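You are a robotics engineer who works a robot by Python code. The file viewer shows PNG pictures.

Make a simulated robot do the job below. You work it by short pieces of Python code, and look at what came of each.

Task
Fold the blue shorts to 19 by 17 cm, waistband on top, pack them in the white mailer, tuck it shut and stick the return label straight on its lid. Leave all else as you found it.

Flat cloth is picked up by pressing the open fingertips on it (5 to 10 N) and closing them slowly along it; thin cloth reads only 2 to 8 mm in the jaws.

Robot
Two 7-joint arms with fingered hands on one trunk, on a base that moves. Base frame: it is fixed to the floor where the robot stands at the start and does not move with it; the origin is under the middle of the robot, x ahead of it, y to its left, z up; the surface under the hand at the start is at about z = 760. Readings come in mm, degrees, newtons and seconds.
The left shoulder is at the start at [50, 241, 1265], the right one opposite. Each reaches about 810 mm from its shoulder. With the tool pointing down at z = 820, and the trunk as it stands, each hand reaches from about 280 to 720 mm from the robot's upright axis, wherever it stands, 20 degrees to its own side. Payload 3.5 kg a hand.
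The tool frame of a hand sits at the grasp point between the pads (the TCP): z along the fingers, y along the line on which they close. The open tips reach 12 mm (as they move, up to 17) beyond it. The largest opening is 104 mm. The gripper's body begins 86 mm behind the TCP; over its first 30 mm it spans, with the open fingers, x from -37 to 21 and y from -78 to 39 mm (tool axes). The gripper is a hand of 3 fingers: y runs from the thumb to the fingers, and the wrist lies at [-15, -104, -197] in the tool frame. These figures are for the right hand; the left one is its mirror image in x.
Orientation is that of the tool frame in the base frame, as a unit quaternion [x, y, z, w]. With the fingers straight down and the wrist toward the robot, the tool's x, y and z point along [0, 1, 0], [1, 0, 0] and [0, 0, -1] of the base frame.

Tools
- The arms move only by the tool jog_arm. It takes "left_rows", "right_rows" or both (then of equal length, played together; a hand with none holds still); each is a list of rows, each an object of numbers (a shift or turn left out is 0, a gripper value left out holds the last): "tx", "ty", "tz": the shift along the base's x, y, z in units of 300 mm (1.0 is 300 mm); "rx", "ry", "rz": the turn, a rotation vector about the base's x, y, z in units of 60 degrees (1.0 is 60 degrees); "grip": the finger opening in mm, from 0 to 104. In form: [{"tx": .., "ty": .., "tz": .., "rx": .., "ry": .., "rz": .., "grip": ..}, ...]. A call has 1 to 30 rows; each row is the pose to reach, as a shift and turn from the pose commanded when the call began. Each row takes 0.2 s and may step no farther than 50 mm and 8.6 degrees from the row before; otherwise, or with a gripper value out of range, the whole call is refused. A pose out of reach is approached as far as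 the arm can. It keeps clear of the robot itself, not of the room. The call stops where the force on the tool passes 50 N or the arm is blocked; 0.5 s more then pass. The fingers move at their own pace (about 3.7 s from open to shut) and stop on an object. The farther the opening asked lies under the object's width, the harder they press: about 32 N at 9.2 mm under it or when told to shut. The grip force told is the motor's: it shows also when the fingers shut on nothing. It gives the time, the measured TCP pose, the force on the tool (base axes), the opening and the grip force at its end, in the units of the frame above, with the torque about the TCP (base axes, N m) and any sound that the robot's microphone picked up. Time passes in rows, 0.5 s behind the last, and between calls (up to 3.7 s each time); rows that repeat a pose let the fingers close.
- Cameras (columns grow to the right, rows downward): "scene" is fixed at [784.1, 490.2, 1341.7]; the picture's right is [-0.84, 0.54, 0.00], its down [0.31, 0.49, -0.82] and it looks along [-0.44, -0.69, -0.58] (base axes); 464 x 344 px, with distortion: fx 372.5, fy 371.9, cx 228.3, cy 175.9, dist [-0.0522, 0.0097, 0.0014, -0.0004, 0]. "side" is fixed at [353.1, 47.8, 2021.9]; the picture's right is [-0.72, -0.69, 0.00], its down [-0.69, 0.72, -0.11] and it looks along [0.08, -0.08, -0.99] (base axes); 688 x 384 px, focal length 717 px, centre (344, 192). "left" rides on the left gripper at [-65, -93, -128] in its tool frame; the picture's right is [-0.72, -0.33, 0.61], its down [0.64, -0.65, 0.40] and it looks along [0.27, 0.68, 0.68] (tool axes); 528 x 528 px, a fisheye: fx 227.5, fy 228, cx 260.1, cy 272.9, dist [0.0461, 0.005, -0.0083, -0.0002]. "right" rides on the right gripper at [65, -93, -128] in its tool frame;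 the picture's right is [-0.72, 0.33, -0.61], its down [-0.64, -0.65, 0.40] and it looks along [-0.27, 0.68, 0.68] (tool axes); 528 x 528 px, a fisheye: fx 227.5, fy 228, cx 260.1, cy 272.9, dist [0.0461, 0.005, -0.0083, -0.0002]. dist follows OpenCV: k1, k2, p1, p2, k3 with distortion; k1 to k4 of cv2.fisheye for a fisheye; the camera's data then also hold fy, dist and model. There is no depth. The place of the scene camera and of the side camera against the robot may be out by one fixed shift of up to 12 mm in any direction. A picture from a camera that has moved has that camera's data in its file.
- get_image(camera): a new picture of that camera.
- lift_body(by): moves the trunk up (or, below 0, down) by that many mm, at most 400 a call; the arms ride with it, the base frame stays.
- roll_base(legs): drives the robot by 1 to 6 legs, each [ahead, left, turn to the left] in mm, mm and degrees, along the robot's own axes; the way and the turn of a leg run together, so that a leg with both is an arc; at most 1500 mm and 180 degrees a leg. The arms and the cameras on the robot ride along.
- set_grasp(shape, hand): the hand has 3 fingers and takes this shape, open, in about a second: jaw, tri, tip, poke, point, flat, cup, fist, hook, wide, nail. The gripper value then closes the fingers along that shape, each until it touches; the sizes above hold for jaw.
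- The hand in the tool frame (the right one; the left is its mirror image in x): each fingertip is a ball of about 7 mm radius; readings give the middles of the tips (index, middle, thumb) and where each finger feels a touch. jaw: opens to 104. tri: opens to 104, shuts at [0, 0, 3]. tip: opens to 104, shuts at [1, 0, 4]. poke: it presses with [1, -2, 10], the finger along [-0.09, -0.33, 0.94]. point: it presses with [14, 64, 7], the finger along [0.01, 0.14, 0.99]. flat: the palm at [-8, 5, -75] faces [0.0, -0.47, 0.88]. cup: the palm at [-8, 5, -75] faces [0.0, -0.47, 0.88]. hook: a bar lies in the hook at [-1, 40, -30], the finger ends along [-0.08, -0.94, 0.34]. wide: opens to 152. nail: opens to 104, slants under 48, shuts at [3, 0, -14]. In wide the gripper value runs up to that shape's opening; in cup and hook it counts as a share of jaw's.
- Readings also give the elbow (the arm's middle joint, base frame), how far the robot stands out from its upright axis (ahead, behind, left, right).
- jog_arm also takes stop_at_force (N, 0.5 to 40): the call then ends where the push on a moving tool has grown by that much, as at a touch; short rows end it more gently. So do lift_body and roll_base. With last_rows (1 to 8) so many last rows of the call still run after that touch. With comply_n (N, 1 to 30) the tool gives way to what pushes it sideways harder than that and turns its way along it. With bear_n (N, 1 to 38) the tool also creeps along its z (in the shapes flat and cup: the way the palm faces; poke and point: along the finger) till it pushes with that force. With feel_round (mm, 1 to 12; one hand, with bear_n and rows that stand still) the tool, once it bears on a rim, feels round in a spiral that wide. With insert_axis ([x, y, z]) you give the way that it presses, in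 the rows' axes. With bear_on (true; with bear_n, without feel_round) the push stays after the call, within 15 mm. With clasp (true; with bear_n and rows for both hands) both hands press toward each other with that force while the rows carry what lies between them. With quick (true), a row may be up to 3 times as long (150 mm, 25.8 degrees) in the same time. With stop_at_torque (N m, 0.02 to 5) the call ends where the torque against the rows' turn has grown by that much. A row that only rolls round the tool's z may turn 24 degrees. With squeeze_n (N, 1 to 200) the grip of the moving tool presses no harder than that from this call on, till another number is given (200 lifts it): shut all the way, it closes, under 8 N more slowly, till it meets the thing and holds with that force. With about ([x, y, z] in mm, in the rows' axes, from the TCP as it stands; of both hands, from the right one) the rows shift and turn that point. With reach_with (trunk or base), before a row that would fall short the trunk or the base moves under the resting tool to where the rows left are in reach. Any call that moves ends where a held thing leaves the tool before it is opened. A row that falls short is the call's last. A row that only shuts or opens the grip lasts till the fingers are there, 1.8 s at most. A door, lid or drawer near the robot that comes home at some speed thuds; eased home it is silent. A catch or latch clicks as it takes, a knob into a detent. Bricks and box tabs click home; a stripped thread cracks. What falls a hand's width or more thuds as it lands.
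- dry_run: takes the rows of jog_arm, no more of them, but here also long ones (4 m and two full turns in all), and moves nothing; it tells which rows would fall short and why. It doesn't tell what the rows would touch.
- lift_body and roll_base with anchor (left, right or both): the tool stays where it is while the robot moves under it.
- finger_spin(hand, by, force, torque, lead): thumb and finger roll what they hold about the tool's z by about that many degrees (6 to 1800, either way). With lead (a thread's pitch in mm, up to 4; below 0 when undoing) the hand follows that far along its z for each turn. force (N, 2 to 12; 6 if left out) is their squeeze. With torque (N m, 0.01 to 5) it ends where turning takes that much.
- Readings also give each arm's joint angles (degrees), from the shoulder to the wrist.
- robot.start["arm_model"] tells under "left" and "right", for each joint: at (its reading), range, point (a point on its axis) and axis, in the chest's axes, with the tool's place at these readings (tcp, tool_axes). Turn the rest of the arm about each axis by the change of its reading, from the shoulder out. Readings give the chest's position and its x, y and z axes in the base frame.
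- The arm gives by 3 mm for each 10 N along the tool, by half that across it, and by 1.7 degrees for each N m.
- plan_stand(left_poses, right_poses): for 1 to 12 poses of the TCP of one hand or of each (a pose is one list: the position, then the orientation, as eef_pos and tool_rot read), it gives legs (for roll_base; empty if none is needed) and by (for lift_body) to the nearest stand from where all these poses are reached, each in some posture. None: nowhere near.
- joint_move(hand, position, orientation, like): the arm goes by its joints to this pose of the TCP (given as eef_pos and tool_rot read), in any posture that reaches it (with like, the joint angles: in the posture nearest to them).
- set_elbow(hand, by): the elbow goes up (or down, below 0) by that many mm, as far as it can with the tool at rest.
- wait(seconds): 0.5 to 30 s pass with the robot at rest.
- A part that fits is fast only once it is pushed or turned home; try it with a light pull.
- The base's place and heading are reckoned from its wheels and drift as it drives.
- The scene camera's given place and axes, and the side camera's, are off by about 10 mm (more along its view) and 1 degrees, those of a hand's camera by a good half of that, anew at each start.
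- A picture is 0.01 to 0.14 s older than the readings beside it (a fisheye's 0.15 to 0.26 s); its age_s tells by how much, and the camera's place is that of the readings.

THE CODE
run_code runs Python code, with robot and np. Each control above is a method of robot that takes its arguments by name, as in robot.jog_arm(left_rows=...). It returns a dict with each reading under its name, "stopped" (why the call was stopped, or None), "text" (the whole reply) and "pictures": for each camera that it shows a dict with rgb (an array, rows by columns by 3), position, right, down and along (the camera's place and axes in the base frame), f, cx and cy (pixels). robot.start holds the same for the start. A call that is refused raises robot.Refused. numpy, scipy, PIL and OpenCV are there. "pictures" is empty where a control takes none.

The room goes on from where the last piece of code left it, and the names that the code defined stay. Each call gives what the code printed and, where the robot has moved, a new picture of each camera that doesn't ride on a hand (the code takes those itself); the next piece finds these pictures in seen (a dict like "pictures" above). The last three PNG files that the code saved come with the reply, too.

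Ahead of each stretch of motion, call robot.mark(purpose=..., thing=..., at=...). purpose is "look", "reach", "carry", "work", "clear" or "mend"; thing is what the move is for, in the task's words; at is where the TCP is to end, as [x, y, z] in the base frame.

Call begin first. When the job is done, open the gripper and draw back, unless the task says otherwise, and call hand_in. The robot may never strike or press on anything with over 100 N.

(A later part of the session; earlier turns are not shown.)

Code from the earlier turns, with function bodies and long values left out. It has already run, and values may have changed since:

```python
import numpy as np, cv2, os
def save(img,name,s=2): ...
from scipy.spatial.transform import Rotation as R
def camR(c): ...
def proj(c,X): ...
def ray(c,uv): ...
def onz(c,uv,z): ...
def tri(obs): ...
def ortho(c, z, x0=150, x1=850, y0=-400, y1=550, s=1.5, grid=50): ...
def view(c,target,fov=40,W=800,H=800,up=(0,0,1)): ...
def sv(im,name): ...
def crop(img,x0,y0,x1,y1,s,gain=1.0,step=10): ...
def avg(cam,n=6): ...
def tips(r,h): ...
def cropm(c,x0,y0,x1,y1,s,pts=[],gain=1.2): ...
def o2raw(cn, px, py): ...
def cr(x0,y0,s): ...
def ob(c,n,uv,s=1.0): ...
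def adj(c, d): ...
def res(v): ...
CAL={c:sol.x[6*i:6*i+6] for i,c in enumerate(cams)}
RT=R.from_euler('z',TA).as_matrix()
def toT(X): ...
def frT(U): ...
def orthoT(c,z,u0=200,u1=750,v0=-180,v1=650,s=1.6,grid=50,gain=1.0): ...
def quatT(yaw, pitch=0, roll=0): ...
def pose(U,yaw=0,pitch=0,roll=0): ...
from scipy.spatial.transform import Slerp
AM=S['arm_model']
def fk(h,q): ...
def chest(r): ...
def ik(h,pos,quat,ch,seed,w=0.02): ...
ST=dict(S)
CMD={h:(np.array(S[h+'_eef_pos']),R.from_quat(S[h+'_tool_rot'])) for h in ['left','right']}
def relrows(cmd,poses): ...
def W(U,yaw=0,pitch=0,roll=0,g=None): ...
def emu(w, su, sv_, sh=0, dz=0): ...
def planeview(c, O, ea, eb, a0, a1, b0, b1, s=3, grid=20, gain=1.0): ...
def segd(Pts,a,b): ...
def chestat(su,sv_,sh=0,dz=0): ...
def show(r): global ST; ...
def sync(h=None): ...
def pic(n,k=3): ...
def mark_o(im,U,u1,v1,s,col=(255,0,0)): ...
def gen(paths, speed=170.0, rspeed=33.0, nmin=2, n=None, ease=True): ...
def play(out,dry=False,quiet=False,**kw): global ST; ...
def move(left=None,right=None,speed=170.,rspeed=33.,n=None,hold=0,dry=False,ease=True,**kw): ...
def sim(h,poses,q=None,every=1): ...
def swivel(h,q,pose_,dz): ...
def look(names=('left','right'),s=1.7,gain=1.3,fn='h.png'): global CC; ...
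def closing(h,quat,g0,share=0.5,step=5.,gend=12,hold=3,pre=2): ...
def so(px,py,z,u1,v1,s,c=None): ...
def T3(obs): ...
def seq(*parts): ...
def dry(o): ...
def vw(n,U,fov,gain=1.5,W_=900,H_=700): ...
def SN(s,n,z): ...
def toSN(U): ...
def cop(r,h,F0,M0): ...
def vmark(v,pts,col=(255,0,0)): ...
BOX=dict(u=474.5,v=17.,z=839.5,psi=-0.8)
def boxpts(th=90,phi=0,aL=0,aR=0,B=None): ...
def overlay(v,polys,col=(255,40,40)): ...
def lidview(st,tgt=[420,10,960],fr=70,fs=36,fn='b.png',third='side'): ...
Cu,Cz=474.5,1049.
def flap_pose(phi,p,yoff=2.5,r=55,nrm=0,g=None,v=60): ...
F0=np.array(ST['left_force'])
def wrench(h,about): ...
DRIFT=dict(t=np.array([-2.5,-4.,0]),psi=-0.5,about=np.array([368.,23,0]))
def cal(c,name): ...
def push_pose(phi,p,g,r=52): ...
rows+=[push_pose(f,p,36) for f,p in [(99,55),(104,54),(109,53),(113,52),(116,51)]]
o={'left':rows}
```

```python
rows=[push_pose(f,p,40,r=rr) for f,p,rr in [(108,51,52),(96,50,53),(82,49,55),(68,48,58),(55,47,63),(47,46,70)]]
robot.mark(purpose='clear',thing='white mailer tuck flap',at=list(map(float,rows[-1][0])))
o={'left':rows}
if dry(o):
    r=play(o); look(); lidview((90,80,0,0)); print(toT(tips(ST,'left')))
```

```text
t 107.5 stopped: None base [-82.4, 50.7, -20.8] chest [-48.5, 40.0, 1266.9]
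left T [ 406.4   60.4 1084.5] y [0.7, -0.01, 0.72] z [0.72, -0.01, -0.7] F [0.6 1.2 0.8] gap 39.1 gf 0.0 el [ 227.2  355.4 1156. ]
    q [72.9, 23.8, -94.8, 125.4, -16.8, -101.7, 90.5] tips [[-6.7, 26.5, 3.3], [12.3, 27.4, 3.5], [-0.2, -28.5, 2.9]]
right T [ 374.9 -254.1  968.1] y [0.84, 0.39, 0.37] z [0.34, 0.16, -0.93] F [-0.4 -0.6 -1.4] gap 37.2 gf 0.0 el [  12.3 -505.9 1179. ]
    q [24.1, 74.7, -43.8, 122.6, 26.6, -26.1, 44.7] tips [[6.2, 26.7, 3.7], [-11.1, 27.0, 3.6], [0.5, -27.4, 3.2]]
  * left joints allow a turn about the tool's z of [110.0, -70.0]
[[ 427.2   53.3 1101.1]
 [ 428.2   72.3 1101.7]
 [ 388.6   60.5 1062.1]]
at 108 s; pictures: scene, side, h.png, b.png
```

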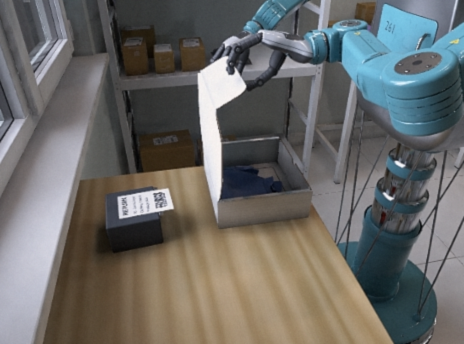

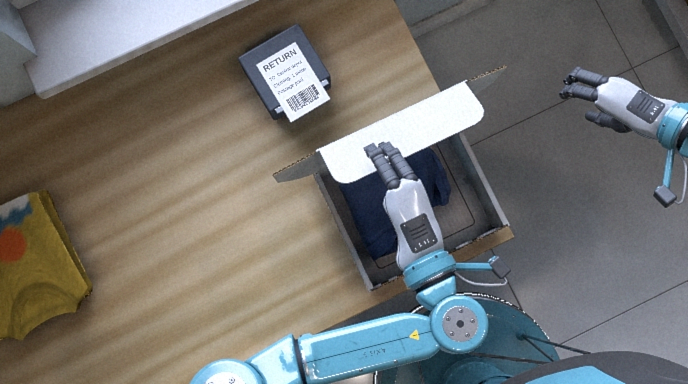

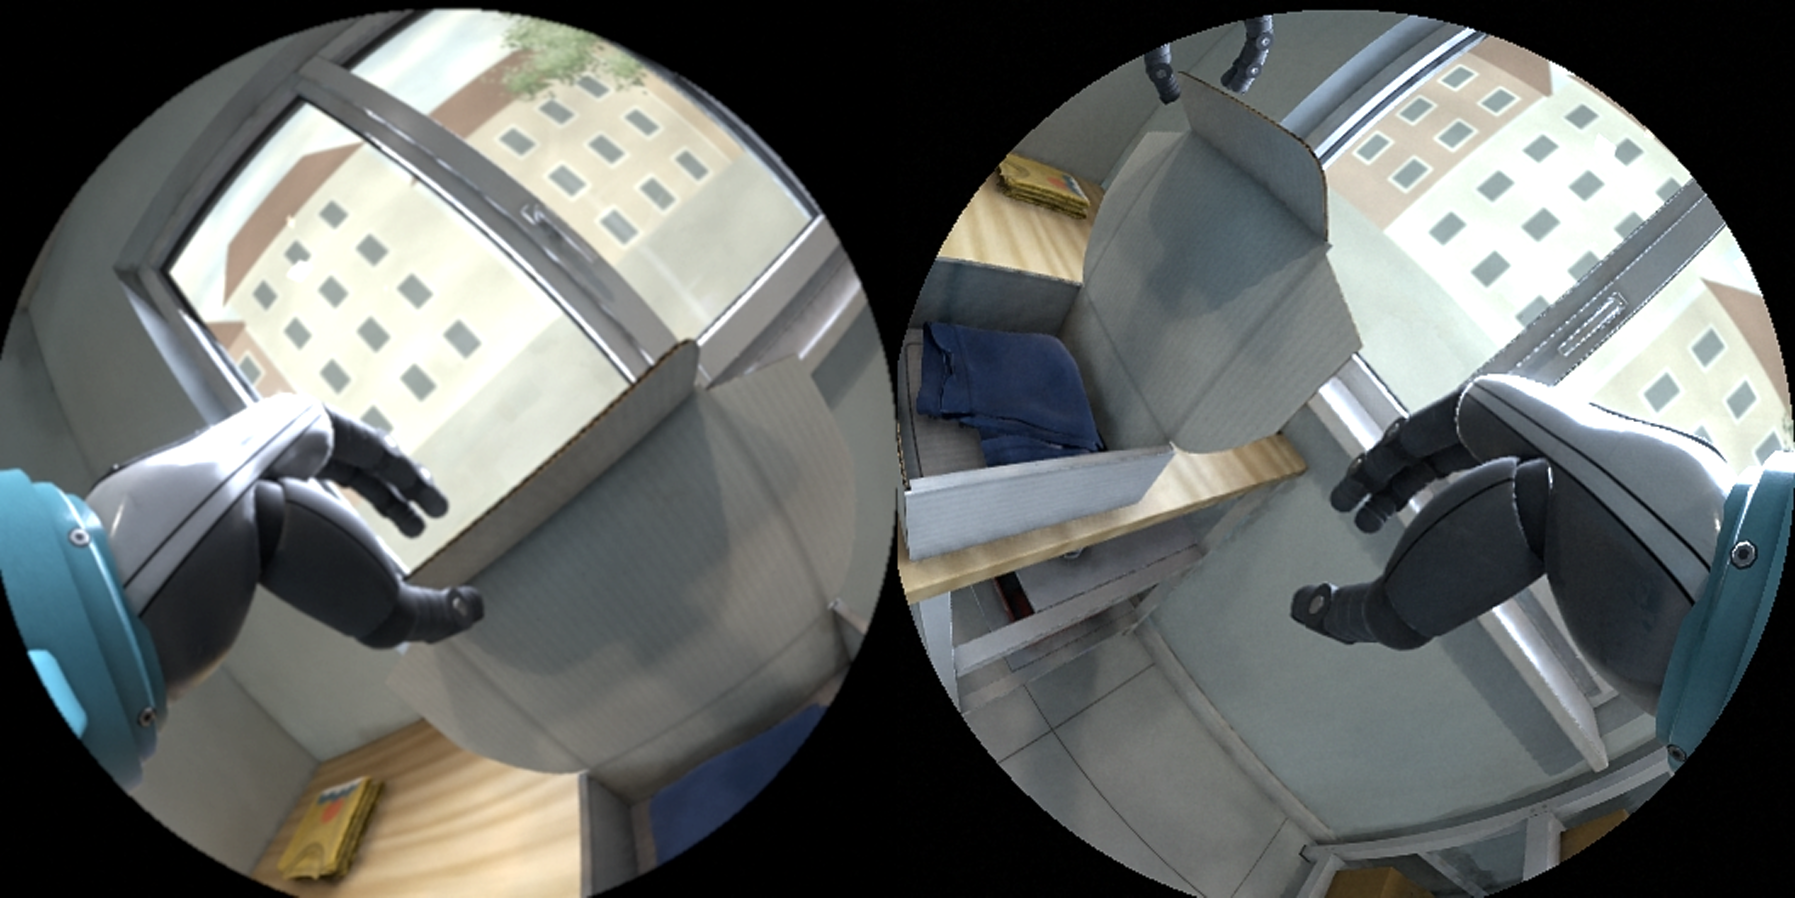

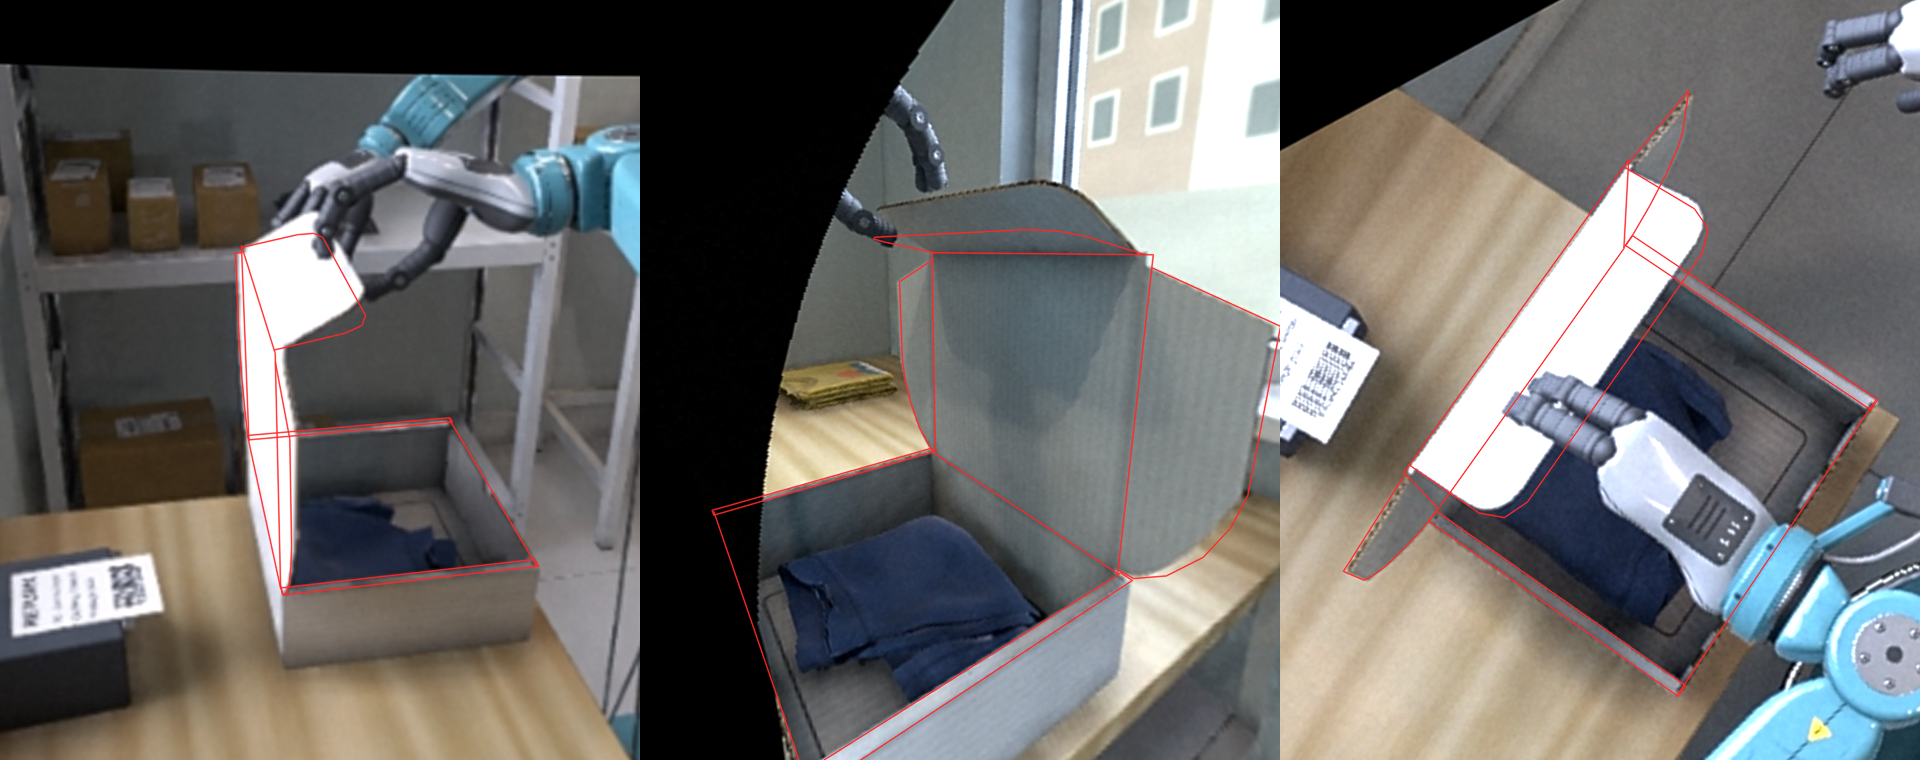

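```python
def sideR(h,gam,tau):
    s=1 if h=='left' else -1; g=np.radians(gam); t=np.radians(tau)
    y=np.array([np.cos(g),s*np.sin(g),0]); z=np.array([np.sin(g),-s*np.cos(g),0])*np.cos(t)+np.array([0,0,-np.sin(t)])
    return np.stack([np.cross(y,z),y,z],1)
def boxT(B=None):
    B=B or BOX; return R.from_euler('z',B['psi'],degrees=True).as_matrix(),np.array([B['u'],B['v'],B['z']])
def wing_pose(h,th,al,gam,tau,extra=0,a=150,b=52,g=None,back=0,yoff=2.5,dr=0):
    s=1 if h=='left' else -1; t=np.radians(th); A_=np.radians(al); Rb,O=boxT()
    ea=np.array([-np.cos(t),0,np.sin(t)]); en=np.array([-np.sin(t),0,-np.cos(t)]); ev=np.array([0,s,0.])
    rad=a*ea+b*np.sin(A_)*en; rad*=1-dr/np.linalg.norm(rad)
    Pp=rad+(116.3+b*np.cos(A_)-extra)*ev
    M=sideR(h,gam,tau); T=Pp-yoff*M[:,1]-(3.5+back)*M[:,2]
    return (frT(O+Rb@T),R.from_matrix(RT@Rb@M),g)
def mid(w0,w1,U,f,g=None):
    return (frT(U),Slerp([0,1],R.concatenate([w0[1],w1[1]]))(f),g)
sync()
pre={h:wing_pose(h,90,0,20,20,back=48,yoff=0) for h in ['left','right']}
pre={h:(wing_pose(h,90,0,20,20,b=95,yoff=0)[0],pre[h][1],None) for h in pre}
gr={h:wing_pose(h,90,0,20,20,yoff=0) for h in pre}
cL=(CMD['left'][0],CMD['left'][1]); cR=(CMD['right'][0],CMD['right'][1])
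AP={'left':[mid(cL,pre['left'],[378,75,1105],.1,44),mid(cL,pre['left'],[385,185,1085],.5),mid(cL,pre['left'],[440,238,1015],.9),pre['left'],gr['left']],
    'right':[mid(cR,pre['right'],[385,-254,972],.12,44),mid(cR,pre['right'],[415,-245,982],.52),mid(cR,pre['right'],[450,-218,992],.9),pre['right'],gr['right']]}
rest={h:[wing_pose(h,90,45,55,20,6),wing_pose(h,90,97,70,20,4),wing_pose(h,68,97,70,17,4),wing_pose(h,45,97,70,12,4)] for h in pre}
for h in AP: print(h,[toT(w[0]) for w in AP[h]+rest[h]])
print(dry({h:AP[h]+rest[h] for h in AP}))
o=gen(AP,speed=150); print(len(o['left']))
for h in AP:
    q=sim(h,o[h],every=5); sim(h,rest[h],q)
```

```text
left [array([ 378.,   75., 1105.]), array([ 385.,  185., 1085.]), array([ 440.,  238., 1015.]), array([476.4, 231.4, 990.7]), array([475.8, 188.4, 990.7]), array([435.7, 164.5, 990.7]), array([420.4, 122.5, 990.7]), array([367.9, 123.3, 960.3]), array([329.3, 123.8, 909.8])]
right [array([ 385., -254.,  972.]), array([ 415., -245.,  982.]), array([ 450., -218.,  992.]), array([ 470.4, -197.4,  990.7]), array([ 471. , -154.4,  990.7]), array([ 431.6, -129.3,  990.7]), array([417.5, -87. , 990.7]), array([365. , -86.2, 960.3]), array([326.4, -85.7, 909.8])]
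True
15
[ 391.2   65.1 1096.3] [  72.8   25.5  -92.8  130.3  -15.3 -103.5   91.2] 0.0 el [ 224.1  364.  1157.1] wr [ 178.9   87.8 1162.9] clear 289 86
[ 378.1  165.4 1091.8] [ 65.8  60.4 -82.7 142.6  -5.9 -70.5 114.5] 0.0 el [ 114.7  508.5 1184.2] wr [ 182.9  237.2 1174.2] clear 315 104
[ 440.3  238.1 1014.7] [ 44.   67.6 -65.7 109.5 -17.7 -12.2 155.9] 0.0 el [  58.1  529.2 1164.7] wr [ 273.6  373.4 1077.2] clear 271 49
[475.8 188.4 990.7] [ 45.7  54.7 -66.6  98.1 -16.3  -9.2 157. ] 0.0 el [  97.7  491.4 1124.9] wr [ 314.5  333.9 1044. ] clear 209 2
[435.7 164.5 990.7] [ 31.1  40.  -62.1 118.1 -30.2 -69.3 157.8] 0.0 el [  82.4  434.9 1049.4] wr [ 220.1  191.2 1044. ] clear 258 41
[420.4 122.5 990.7] [ 30.   21.6 -64.6 112.6 -41.4 -91.3 155.2] 0.0 el [  95.3  347.4 1008.1] wr [ 205.3   92.5 1044. ] clear 272 57
[367.9 123.3 960.3] [ 23.   24.1 -70.4 114.3 -51.4 -92.5 163.1] 0.0 el [ 59.2 358.7 996.1] wr [ 150.4   94.2 1003.5] clear 327 109
[329.3 123.8 909.8] [  3.3  18.9 -58.9 105.6 -72.2 -77.  172. ] 0.0 el [-32.2 334.9 971.6] wr [109.   95.8 936.1] clear 368 148
[ 379.4 -254.3  969.9] [ 24.5  74.6 -43.7 121.   29.4 -24.2  45.9] 0.0 el [  12.8 -506.  1178.6] wr [ 231.6 -345.  1111.3] clear 319 132
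[ 407.8 -247.6  979.8] [ 28.1  71.8 -46.2 110.8  49.5 -12.7  52.6] 0.0 el [  23.2 -500.5 1168.4] wr [ 259.8 -371.4 1093. ] clear 310 108
[ 450.2 -217.8  992. ] [ 28.   61.  -44.2 100.9  64.9  -6.6  65.4] 0.0 el [  43.1 -474.7 1122.9] wr [ 289.  -359.2 1056. ] clear 273 59
[ 471.  -154.4  990.7] [ 22.3  42.9 -31.2 100.   48.4 -18.4  74.5] 0.0 el [  52.8 -414.8 1052.1] wr [ 305.7 -295.4 1044. ] clear 217 6
[ 431.6 -129.3  990.7] [ -3.7 -12.7  -5.9 118.9 -19.6 -36.9  82.7] 0.0 el [ -54.8 -151.3  970.6] wr [ 215.3 -150.  1044. ] clear 262 45
[417.5 -87.  990.7] [ -6.8 -23.  -17.8 112.7 -66.3 -41.  117.5] 0.0 el [-68.1 -94.5 991.1] wr [ 203.2  -51.  1044. ] clear 274 60
[365.  -86.2 960.3] [-17.6 -17.8 -21.8 114.1 -79.3 -36.9 136.4] 0.0 el [-123.2 -118.   992.5] wr [ 148.3  -51.1 1003.5] clear 329 112
[326.4 -85.7 909.8] [-19.6  -6.2 -27.9 105.3 -96.6 -43.3 168.4] 0.0 el [-140.1 -174.6  983. ] wr [106.9 -51.6 936. ] clear 370 151
at 108 s; pictures: scene, side
```

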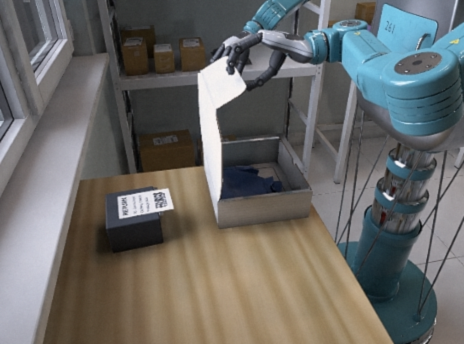

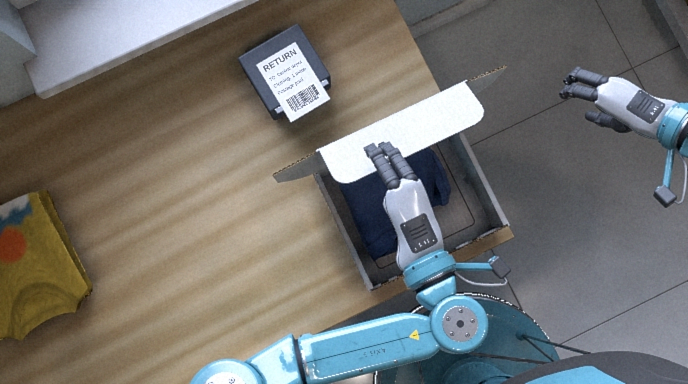

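```python
print(AP)
print(BOX)
look()
```

```text
{'left': [(array([ 379.9,  -64.8, 1105. ]), Rotation.from_matrix(array([[ 0.4,  0.7,  0.6],
                            [ 0.9, -0.2, -0.3],
                            [-0.1,  0.7, -0.7]])), 44), (array([ 425.7,   35.5, 1085. ]), Rotation.from_matrix(array([[ 0.3,  0.9,  0.3],
                            [ 0.7, -0. , -0.7],
                            [-0.6,  0.4, -0.7]])), None), (array([ 496. ,   65.4, 1015. ]), Rotation.from_matrix(array([[ 0.1,  1. ,  0. ],
                            [ 0.4, -0. , -0.9],
                            [-0.9,  0.1, -0.4]])), None), (array([527.6,  46.2, 990.7]), Rotation.from_matrix(array([[ 0. ,  1. , -0. ],
                            [ 0.3, -0. , -0.9],
                            [-0.9,  0. , -0.3]])), None), (array([511.7,   6.3, 990.7]), Rotation.from_matrix(array([[ 0. ,  1. , -0. ],
                            [ 0.3, -0. , -0.9],
                            [-0.9,  0. , -0.3]])), None)], 'right': [(array([ 269.1, -374.6,  972. ]), Rotation.from_matrix(array([[-0. ,  0.9,  0.4],
                            [ 1. , -0. ,  0.1],
                            [ 0.1,  0.4, -0.9]])), 44), (array([ 300.3, -376.9,  982. ]), Rotation.from_matrix(array([[ 0.1,  0.9,  0.5],
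                            [ 0.8, -0.4,  0.5],
                            [ 0.6,  0.3, -0.7]])), None), (array([ 342.6, -364.2,  992. ]), Rotation.from_matrix(array([[ 0.2,  0.8,  0.6],
                            [ 0.4, -0.6,  0.7],
                            [ 0.9,  0.1, -0.4]])), None), (array([ 369. , -352.2,  990.7]), Rotation.from_matrix(array([[ 0.2,  0.7,  0.6],
                            [ 0.3, -0.7,  0.7],
                            [ 0.9,  0. , -0.3]])), None), (array([ 384.9, -312.2,  990.7]), Rotation.from_matrix(array([[ 0.2,  0.7,  0.6],
                            [ 0.3, -0.7,  0.7],
                            [ 0.9,  0. , -0.3]])), None)]}
{'u': 474.5, 'v': 17.0, 'z': 839.5, 'psi': -0.8}
at 108 s; pictures: h.png
```

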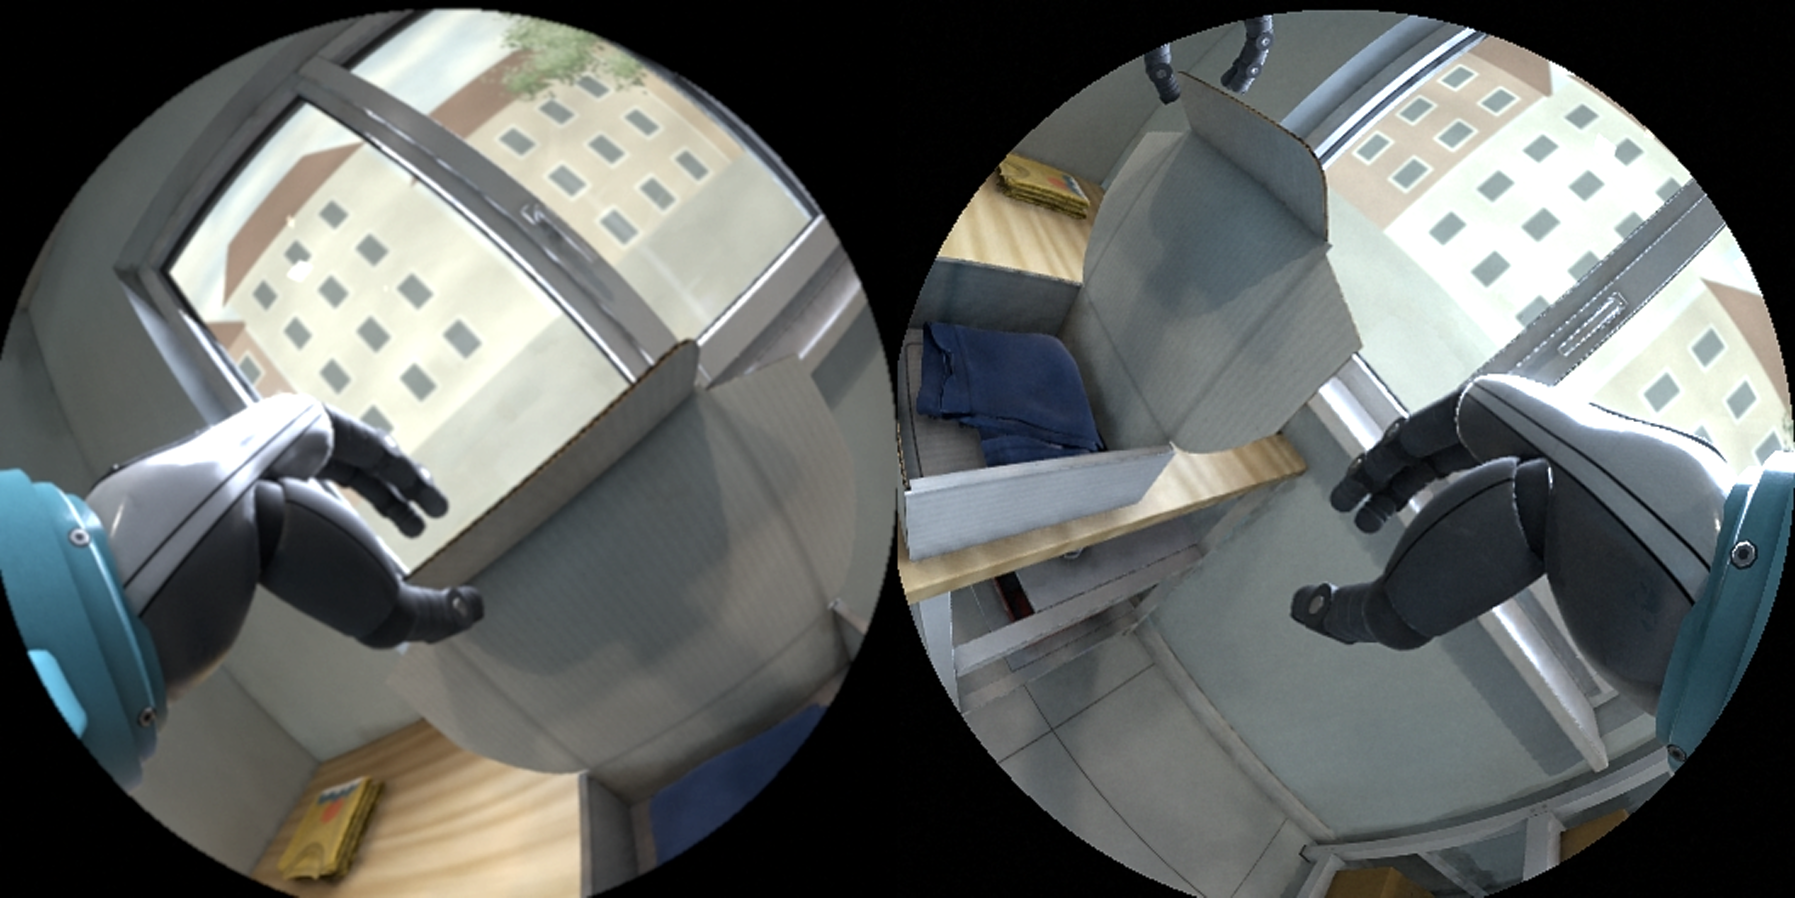

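```python
lidview((90,61,0,0))
for h in AP:
    print(h,[ (toT(w[0]).round(0).tolist(),w[2]) for w in AP[h]])
print(pre.keys() if isinstance(pre,dict) else pre)
o=gen(AP,speed=150); print(len(o['left']),dry(o))
print({k:v for k,v in ST.items() if k not in('pictures','text')})
```

```text
left [([378.0, 75.0, 1105.0], 44), ([385.0, 185.0, 1085.0], None), ([440.0, 238.0, 1015.0], None), ([476.0, 231.0, 991.0], None), ([476.0, 188.0, 991.0], None)]
right [([385.0, -254.0, 972.0], 44), ([415.0, -245.0, 982.0], None), ([450.0, -218.0, 992.0], None), ([470.0, -197.0, 991.0], None), ([471.0, -154.0, 991.0], None)]
dict_keys(['left', 'right'])
15 True
{'stopped': None, 'clock': 107.5, 'left_eef_pos': [401.2, -88.6, 1084.5], 'left_tool_rot': [0.763, 0.517, 0.22, 0.32], 'left_force': [1.0, 0.9, 0.8], 'left_moment': [0.04, 0.16, -0.13], 'left_finger_gap': 39.1, 'left_gripper_force': 0.0, 'left_shape': 'jaw', 'left_fingertips': [[-6.7, 26.5, 3.3], [12.3, 27.4, 3.5], [-0.2, -28.5, 2.9]], 'left_joint angles': [72.9, 23.8, -94.8, 125.4, -16.8, -101.7, 90.5], 'left_elbow': [339.0, 251.0, 1156.0], 'right_eef_pos': [259.6, -371.1, 968.1], 'right_tool_rot': [0.67, 0.718, 0.139, 0.13], 'right_force': [-0.6, -0.4, -1.4], 'right_moment': [0.07, -0.22, 0.05], 'right_finger_gap': 37.2, 'right_gripper_force': 0.0, 'right_shape': 'jaw', 'right_fingertips': [[6.2, 26.7, 3.7], [-11.1, 27.0, 3.6], [0.5, -27.4, 3.2]], 'right_joint angles': [24.1, 74.7, -43.8, 122.6, 26.6, -26.1, 44.7], 'right_elbow': [-169.0, -477.0, 1179.0], "left joints allow a turn about the tool's z of": [110.0, -70.0], 'trunk travel left (down, up)': [-361.0, 393.0], 'robot x, y, heading': [-82.4, 50.7, -20.8], 'stands out': [530.0, 240.0, 390.0, 600.0], 'chest position': [-48.5, 40.0, 1266.9], 'chest axes': [[0.9305, -0.3566,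 -0.0838], [0.3579, 0.9338, -0.0001], [0.0782, -0.0299, 0.9965]]}
at 108 s; pictures: scene, side, b.png
```

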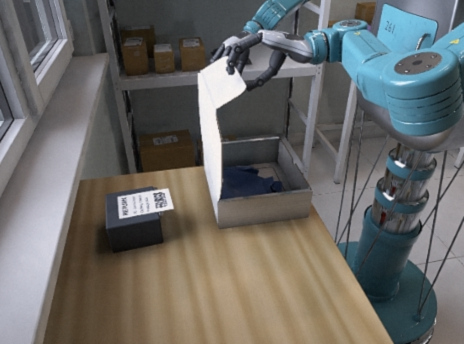

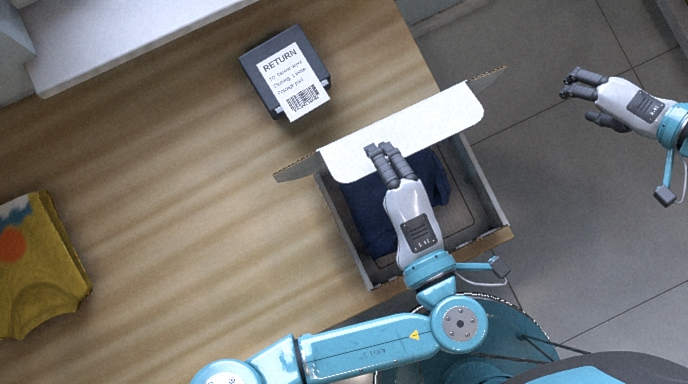

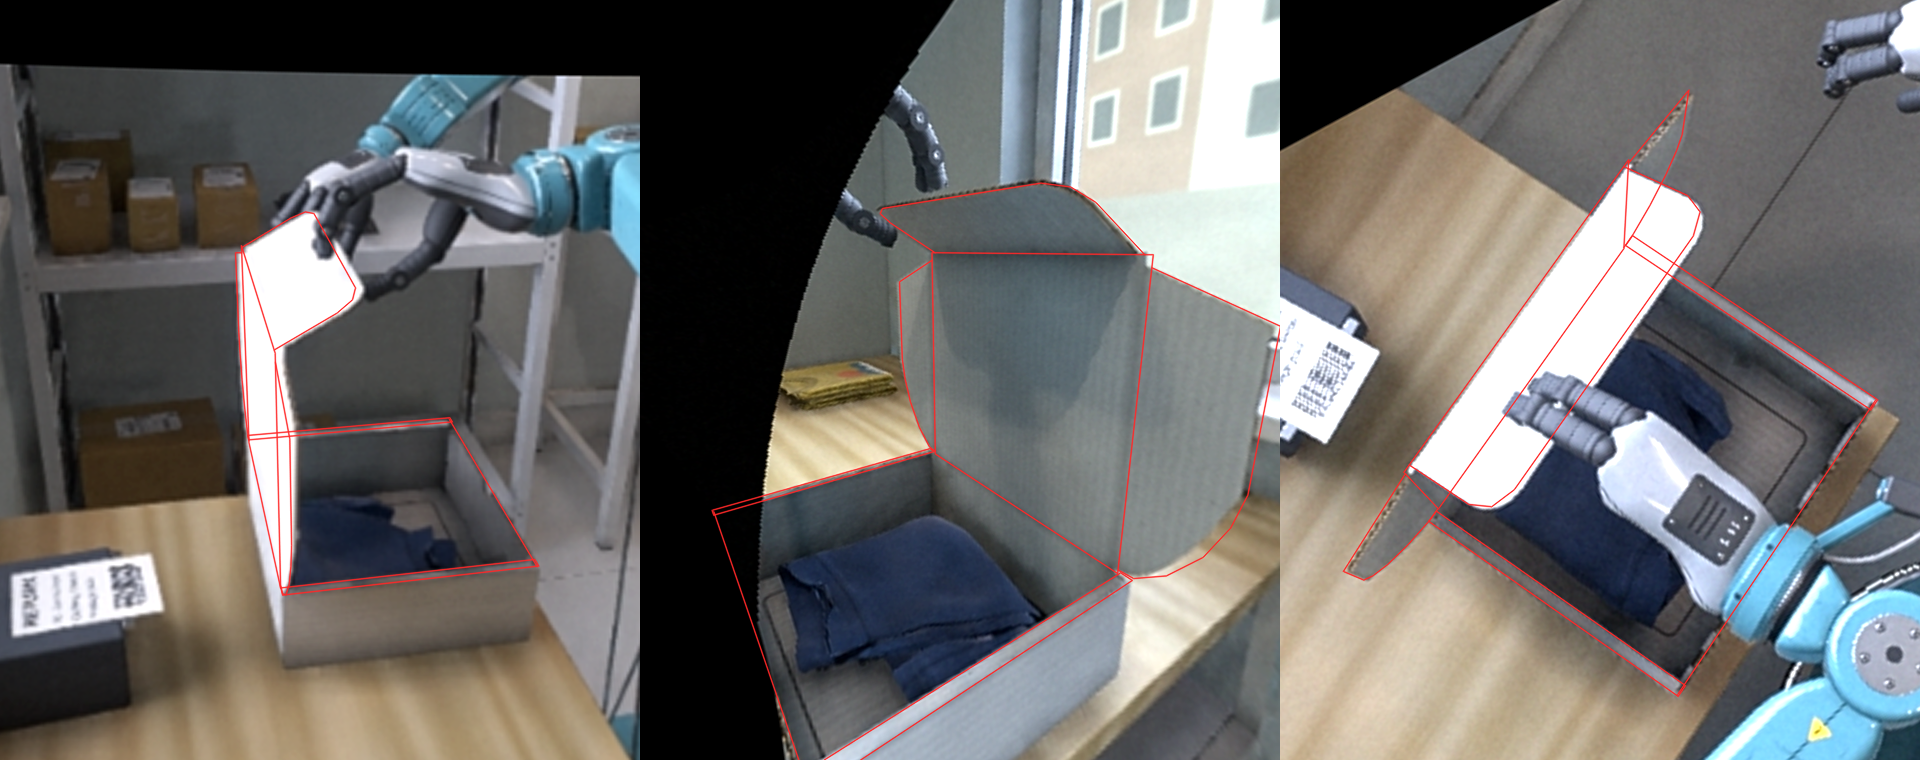

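```python
robot.mark(purpose='reach',thing="side wings of the white mailer's lid",at=[round(x) for x in AP['left'][-1][0]])
r=play(gen(AP,speed=150),squeeze_n=32)
look()
lidview((90,61,0,0),tgt=[470,10,980],third='left',fr=80)
```

```text
t 111.0 stopped: None base [-82.4, 50.7, -20.8] chest [-48.4, 39.9, 1266.6]
left T [476.1 188.3 991.1] y [0.94, 0.34, -0.0] z [0.32, -0.89, -0.34] F [ 2.4 -1.1  1.4] gap 42.4 gf 0.0 el [  93.5  489.7 1117. ]
    q [42.8, 53.9, -62.4, 98.4, -6.1, -9.3, 145.3] tips [[-6.5, 29.1, 4.5], [11.1, 28.7, 4.3], [-0.6, -29.2, 2.9]]
right T [ 470.9 -154.4  990.5] y [0.94, -0.35, 0.0] z [0.33, 0.88, -0.34] F [-0.4  1.3  2. ] gap 42.0 gf 0.1 el [  51.6 -412.7 1049. ]
    q [21.8, 42.2, -30.2, 100.1, 49.2, -18.9, 72.6] tips [[5.9, 29.0, 3.8], [-11.4, 28.5, 3.4], [-0.2, -29.6, 2.4]]
  * left joints allow a turn about the tool's z of [100.0, -160.0]
  * right joints allow a turn about the tool's z of [160.0, -100.0]
at 111 s; pictures: scene, side, h.png, b.png
```

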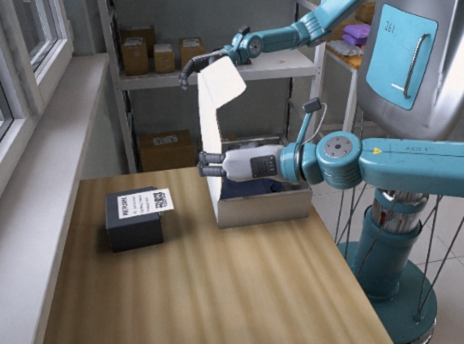

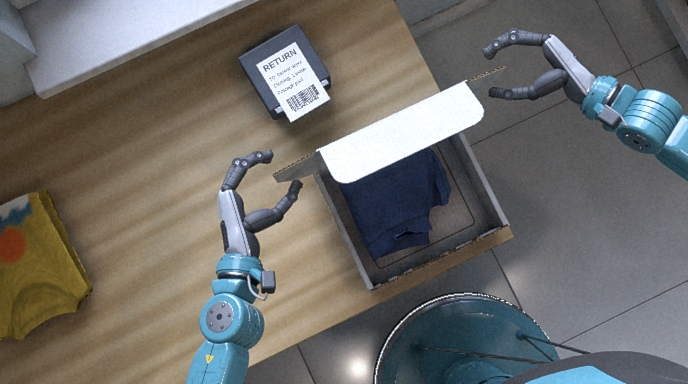

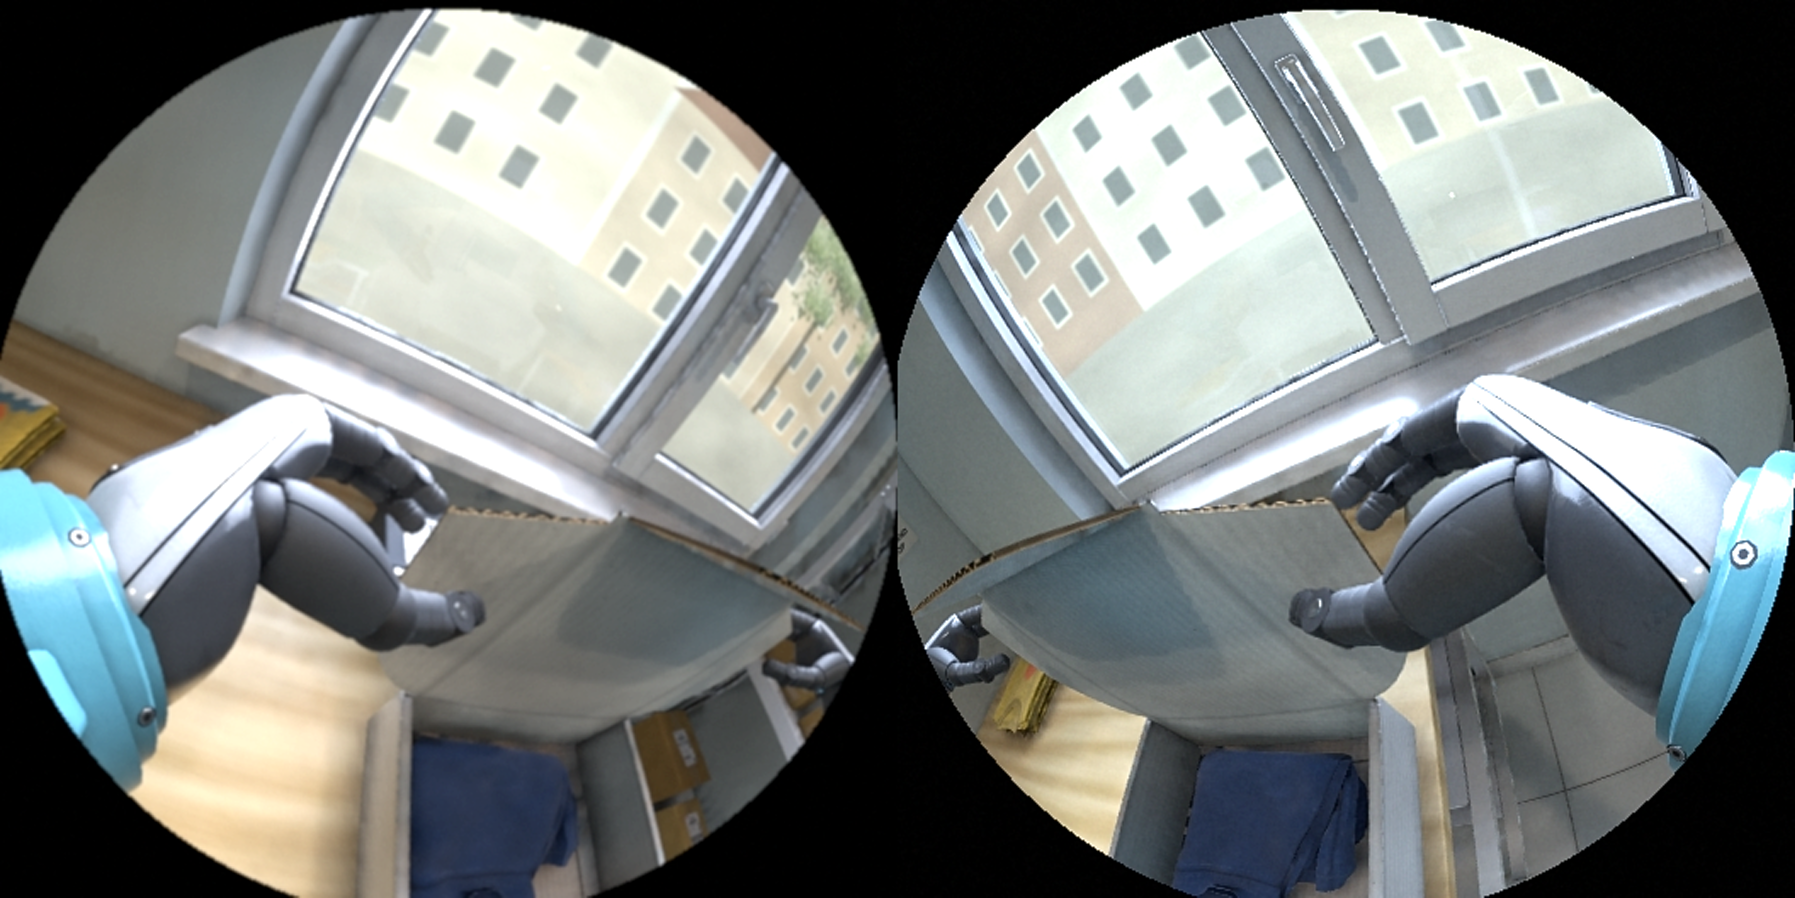

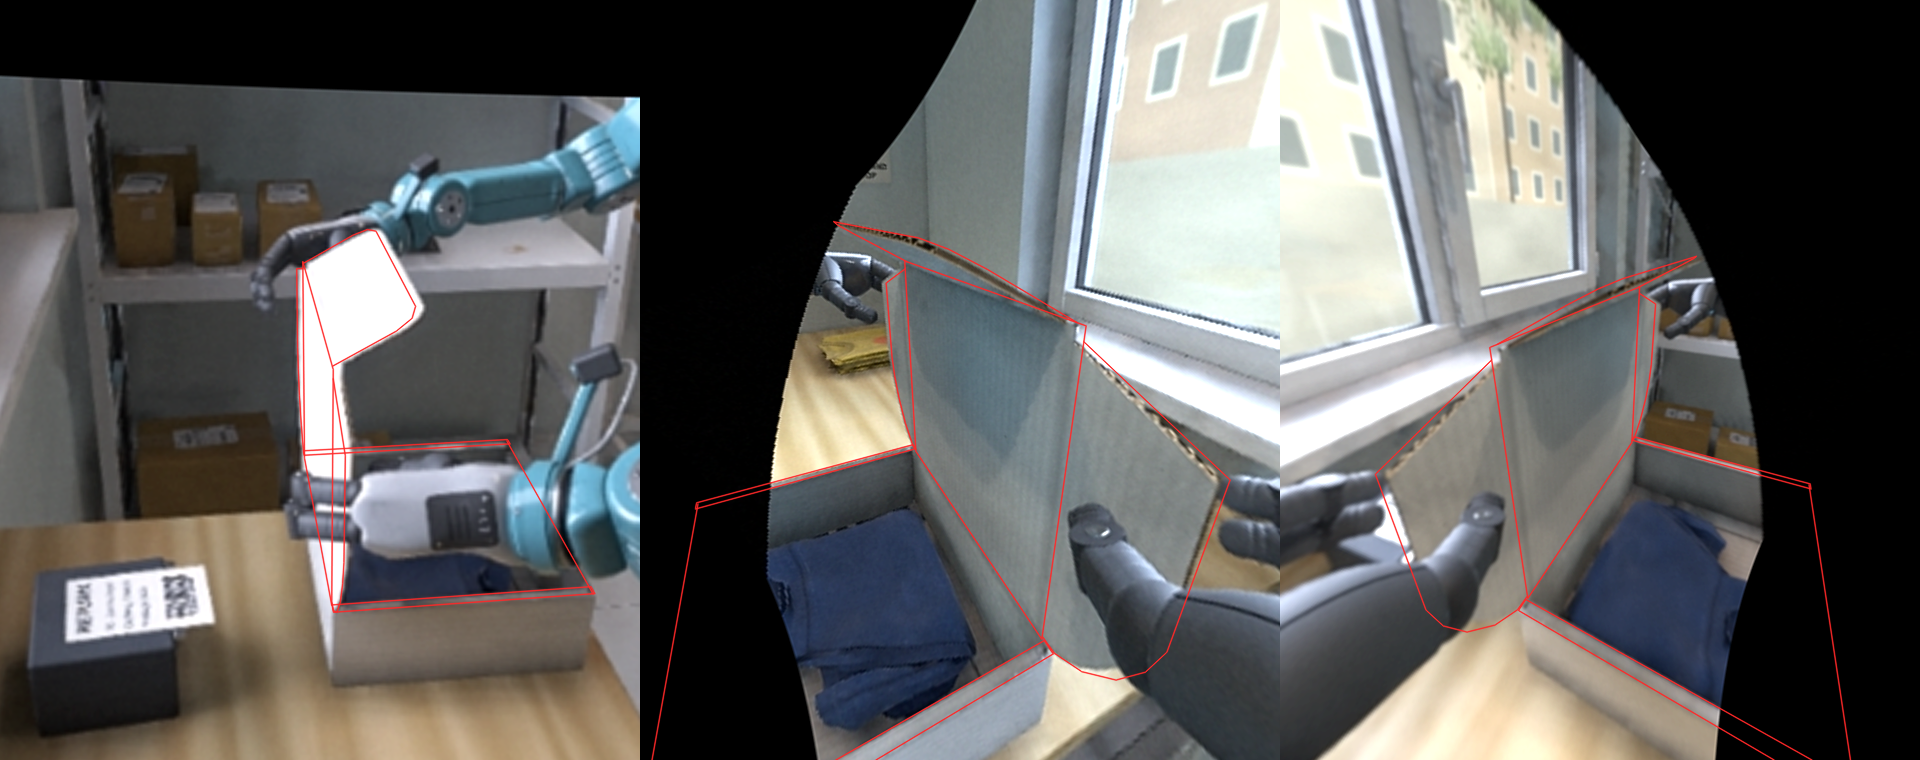

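```python
print(type(rest), type(gr))
for h in ('left','right'):
    print(h, toT(gr[h][0]) if isinstance(gr,dict) else gr)
    try: print([toT(w[0]).round(0).tolist() for w in rest[h]])
    except Exception as e: print(e, rest)
def both(L): return {h:[wing_pose(h,*a[:4],**(a[4] if len(a)>4 else {})) for a in L] for h in ('left','right')}
L=[(90,0,20,20,dict(g=0)),(90,8,32,20,dict(extra=7)),(90,15,39,20,dict(extra=9)),(90,30,48,20,dict(extra=8)),(90,45,55,20,dict(extra=6.5)),(90,60,61,20,dict(extra=5.5)),(90,80,67,20,dict(extra=5)),(90,97,70,20,dict(extra=4.5))]
o=gen(both(L),speed=60,rspeed=20); print(len(o['left']),dry(o))
for h in o: print(h); sim(h,o[h],every=3)
print({h:np.array(AM[h]['range']).tolist() for h in AM})
```

```text
<class 'dict'> <class 'dict'>
left [475.8 188.4 990.7]
[[436.0, 164.0, 991.0], [420.0, 123.0, 991.0], [368.0, 123.0, 960.0], [329.0, 124.0, 910.0]]
right [ 471.  -154.4  990.7]
[[432.0, -129.0, 991.0], [417.0, -87.0, 991.0], [365.0, -86.0, 960.0], [326.0, -86.0, 910.0]]
14 True
left
[471.3 186.6 990.7] [ 40.5  53.9 -60.6 100.6  -7.4 -12.  145.6] 0.0 el [  88.1  489.2 1112.4] wr [ 305.9  327.4 1044. ] clear 212 6
[466.1 179.7 990.7] [ 33.   50.2 -54.3 107.7 -14.2 -28.1 148.2] 0.0 el [  75.3  477.3 1087.1] wr [ 279.3  290.5 1044. ] clear 217 11
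[450.2 172.5 990.7] [ 26.1  43.  -51.6 115.5 -24.1 -50.9 150.4] 0.0 el [  63.4  449.5 1051.6] wr [ 241.9  234.  1044. ] clear 239 27
[428.9 156.3 990.7] [ 22.2  31.1 -52.9 118.2 -35.8 -72.1 149.7] 0.0 el [  58.2  396.8 1012.5] wr [ 211.8  164.9 1044. ] clear 265 48
[420.2 129.6 990.7] [ 22.2  20.  -55.6 114.2 -44.8 -83.6 148.9] 0.0 el [ 63.6 341.5 991.7] wr [ 204.3  105.3 1044. ] clear 273 57
[420.4 122.  990.7] [ 22.6  17.6 -56.1 112.6 -46.3 -85.4 148.9] 0.0 el [ 66.2 328.7 989.3] wr [ 205.3   92.  1044. ] clear 272 57
right
[ 466.9 -151.9  990.7] [ 18.5  39.3 -26.  102.3  43.7 -21.8  75.2] 0.0 el [  42.1 -401.9 1036.5] wr [ 297.6 -288.  1044. ] clear 219 10
[ 461.6 -145.5  990.7] [  9.7  24.6 -14.5 109.3  21.9 -32.2  81.9] 0.0 el [  11.5 -339.5  991. ] wr [ 271.6 -251.  1044. ] clear 225 15
[ 445.8 -137.9  990.7] [  1.7   4.4  -8.5 116.6  -4.1 -39.   85.6] 0.0 el [ -28.  -239.4  962.8] wr [ 235.8 -193.6 1044. ] clear 245 31
[ 424.7 -121.1  990.7] [ -5.9 -18.2  -7.8 118.8 -32.  -35.4  89.1] 0.0 el [ -64.8 -122.6  979.3] wr [ 207.5 -123.6 1044. ] clear 270 52
[416.8 -94.1 990.7] [ -7.5 -23.  -15.9 114.4 -61.5 -38.8 112.7] 0.0 el [-71.3 -95.4 990.8] wr [ 201.6  -63.7 1044. ] clear 275 60
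[417.5 -86.5 990.7] [ -6.8 -23.  -17.9 112.7 -66.4 -41.2 117.6] 0.0 el [-68.  -94.5 990.8] wr [ 203.2  -50.5 1044. ] clear 274 60
{'left': [[-66.0, 170.0], [-23.0, 147.0], [-147.0, 147.0], [2.0, 144.0], [-164.0, 164.0], [-115.0, 115.0], [-172.0, 172.0]], 'right': [[-66.0, 170.0], [-23.0, 147.0], [-147.0, 147.0], [2.0, 144.0], [-164.0, 164.0], [-115.0, 115.0], [-172.0, 172.0]]}
at 111 s; pictures: scene, side
```

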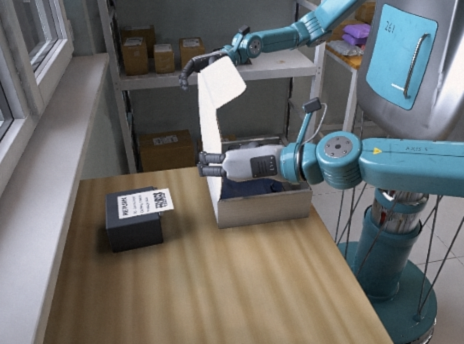

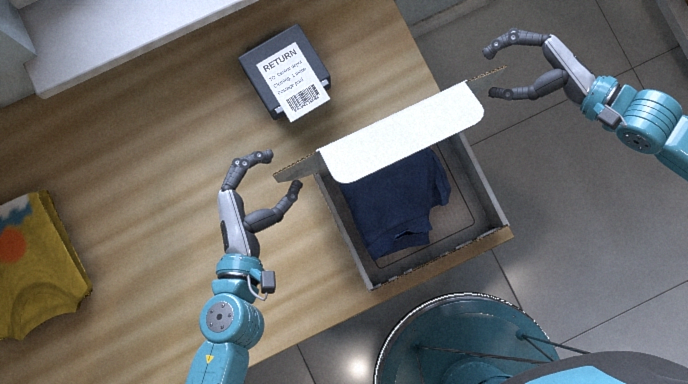

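```python
robot.mark(purpose='work',thing="side wings of the white mailer's lid",at=[round(x) for x in wing_pose('left',90,97,70,20,extra=4.5)[0]])
F0={h:(np.array(ST[h+'_force']),np.array(ST[h+'_moment'])) for h in ('left','right')}
o={h:[(CMD[h][0],CMD[h][1],0)]*2 for h in ('left','right')}
r=play(o,squeeze_n=32)
look()
lidview((90,61,0,0),tgt=[470,10,980],third='side',fr=80)
print(r['text'][-600:])
```

```text
t 113.5 stopped: None base [-82.4, 50.7, -20.8] chest [-48.4, 39.9, 1266.6]
left T [476.2 188.  990.7] y [0.94, 0.33, -0.01] z [0.31, -0.89, -0.34] F [ 1.9 -3.2  1.8] gap 0.0 gf 32.1 el [  93.5  489.7 1117. ]
    q [42.9, 53.9, -62.6, 98.3, -6.0, -9.1, 145.4] tips [[-5.1, 3.0, 4.0], [7.8, 4.6, 4.0], [-1.4, -8.1, 2.0]]
right T [ 471.  -153.8  990.4] y [0.94, -0.35, 0.0] z [0.33, 0.88, -0.34] F [-0.4  3.5  1.5] gap 0.0 gf 32.2 el [  51.6 -412.7 1049. ]
    q [21.9, 42.2, -30.3, 100.0, 49.4, -18.9, 72.5] tips [[5.9, 4.2, 3.9], [-9.2, 7.1, 3.2], [-0.1, -6.6, 2.2]]
  * left_mean force [1.54, -2.12, 1.38]
  * left_touch [[-6.0, -1.0, 3.0], [8.0, 0.1, 1.7], [-1.0, -3.7, 4.7]]
  * right_mean force [0.78, 1.79, 1.77]
  * right_touch [[4.1, 0.6, 3.6], [-10.0, 3.1, 2.0], [-0.1, -2.1, 3.5]]
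  * left joints allow a turn about the tool's z of [100.0, -160.0]
  * right joints allow a turn about the tool's z of [160.0, -100.0]
.9], [-9.2, 7.1, 3.2], [-0.1, -6.6, 2.2]]
right_touch: [[4.1, 0.6, 3.6], [-10.0, 3.1, 2.0], [-0.1, -2.1, 3.5]]
right_joint angles: [21.9, 42.2, -30.3, 100.0, 49.4, -18.9, 72.5]
right_elbow: [-99.0, -404.0, 1049.0]
left joints allow a turn about the tool's z of: [100.0, -160.0]
right joints allow a turn about the tool's z of: [160.0, -100.0]
trunk travel left (down, up): [-361.0, 393.0]
robot x, y, heading: [-82.4, 50.7, -20.8]
stands out: [600.0, 240.0, 540.0, 510.0]
chest position: [-48.4, 39.9, 1266.6]
chest axes: [[0.9305, -0.3566, -0.0841], [0.3579, 0.9338, 0.0], [0.0785, -0.0301, 0.9965]]
at 114 s; pictures: scene, side, h.png, b.png
```

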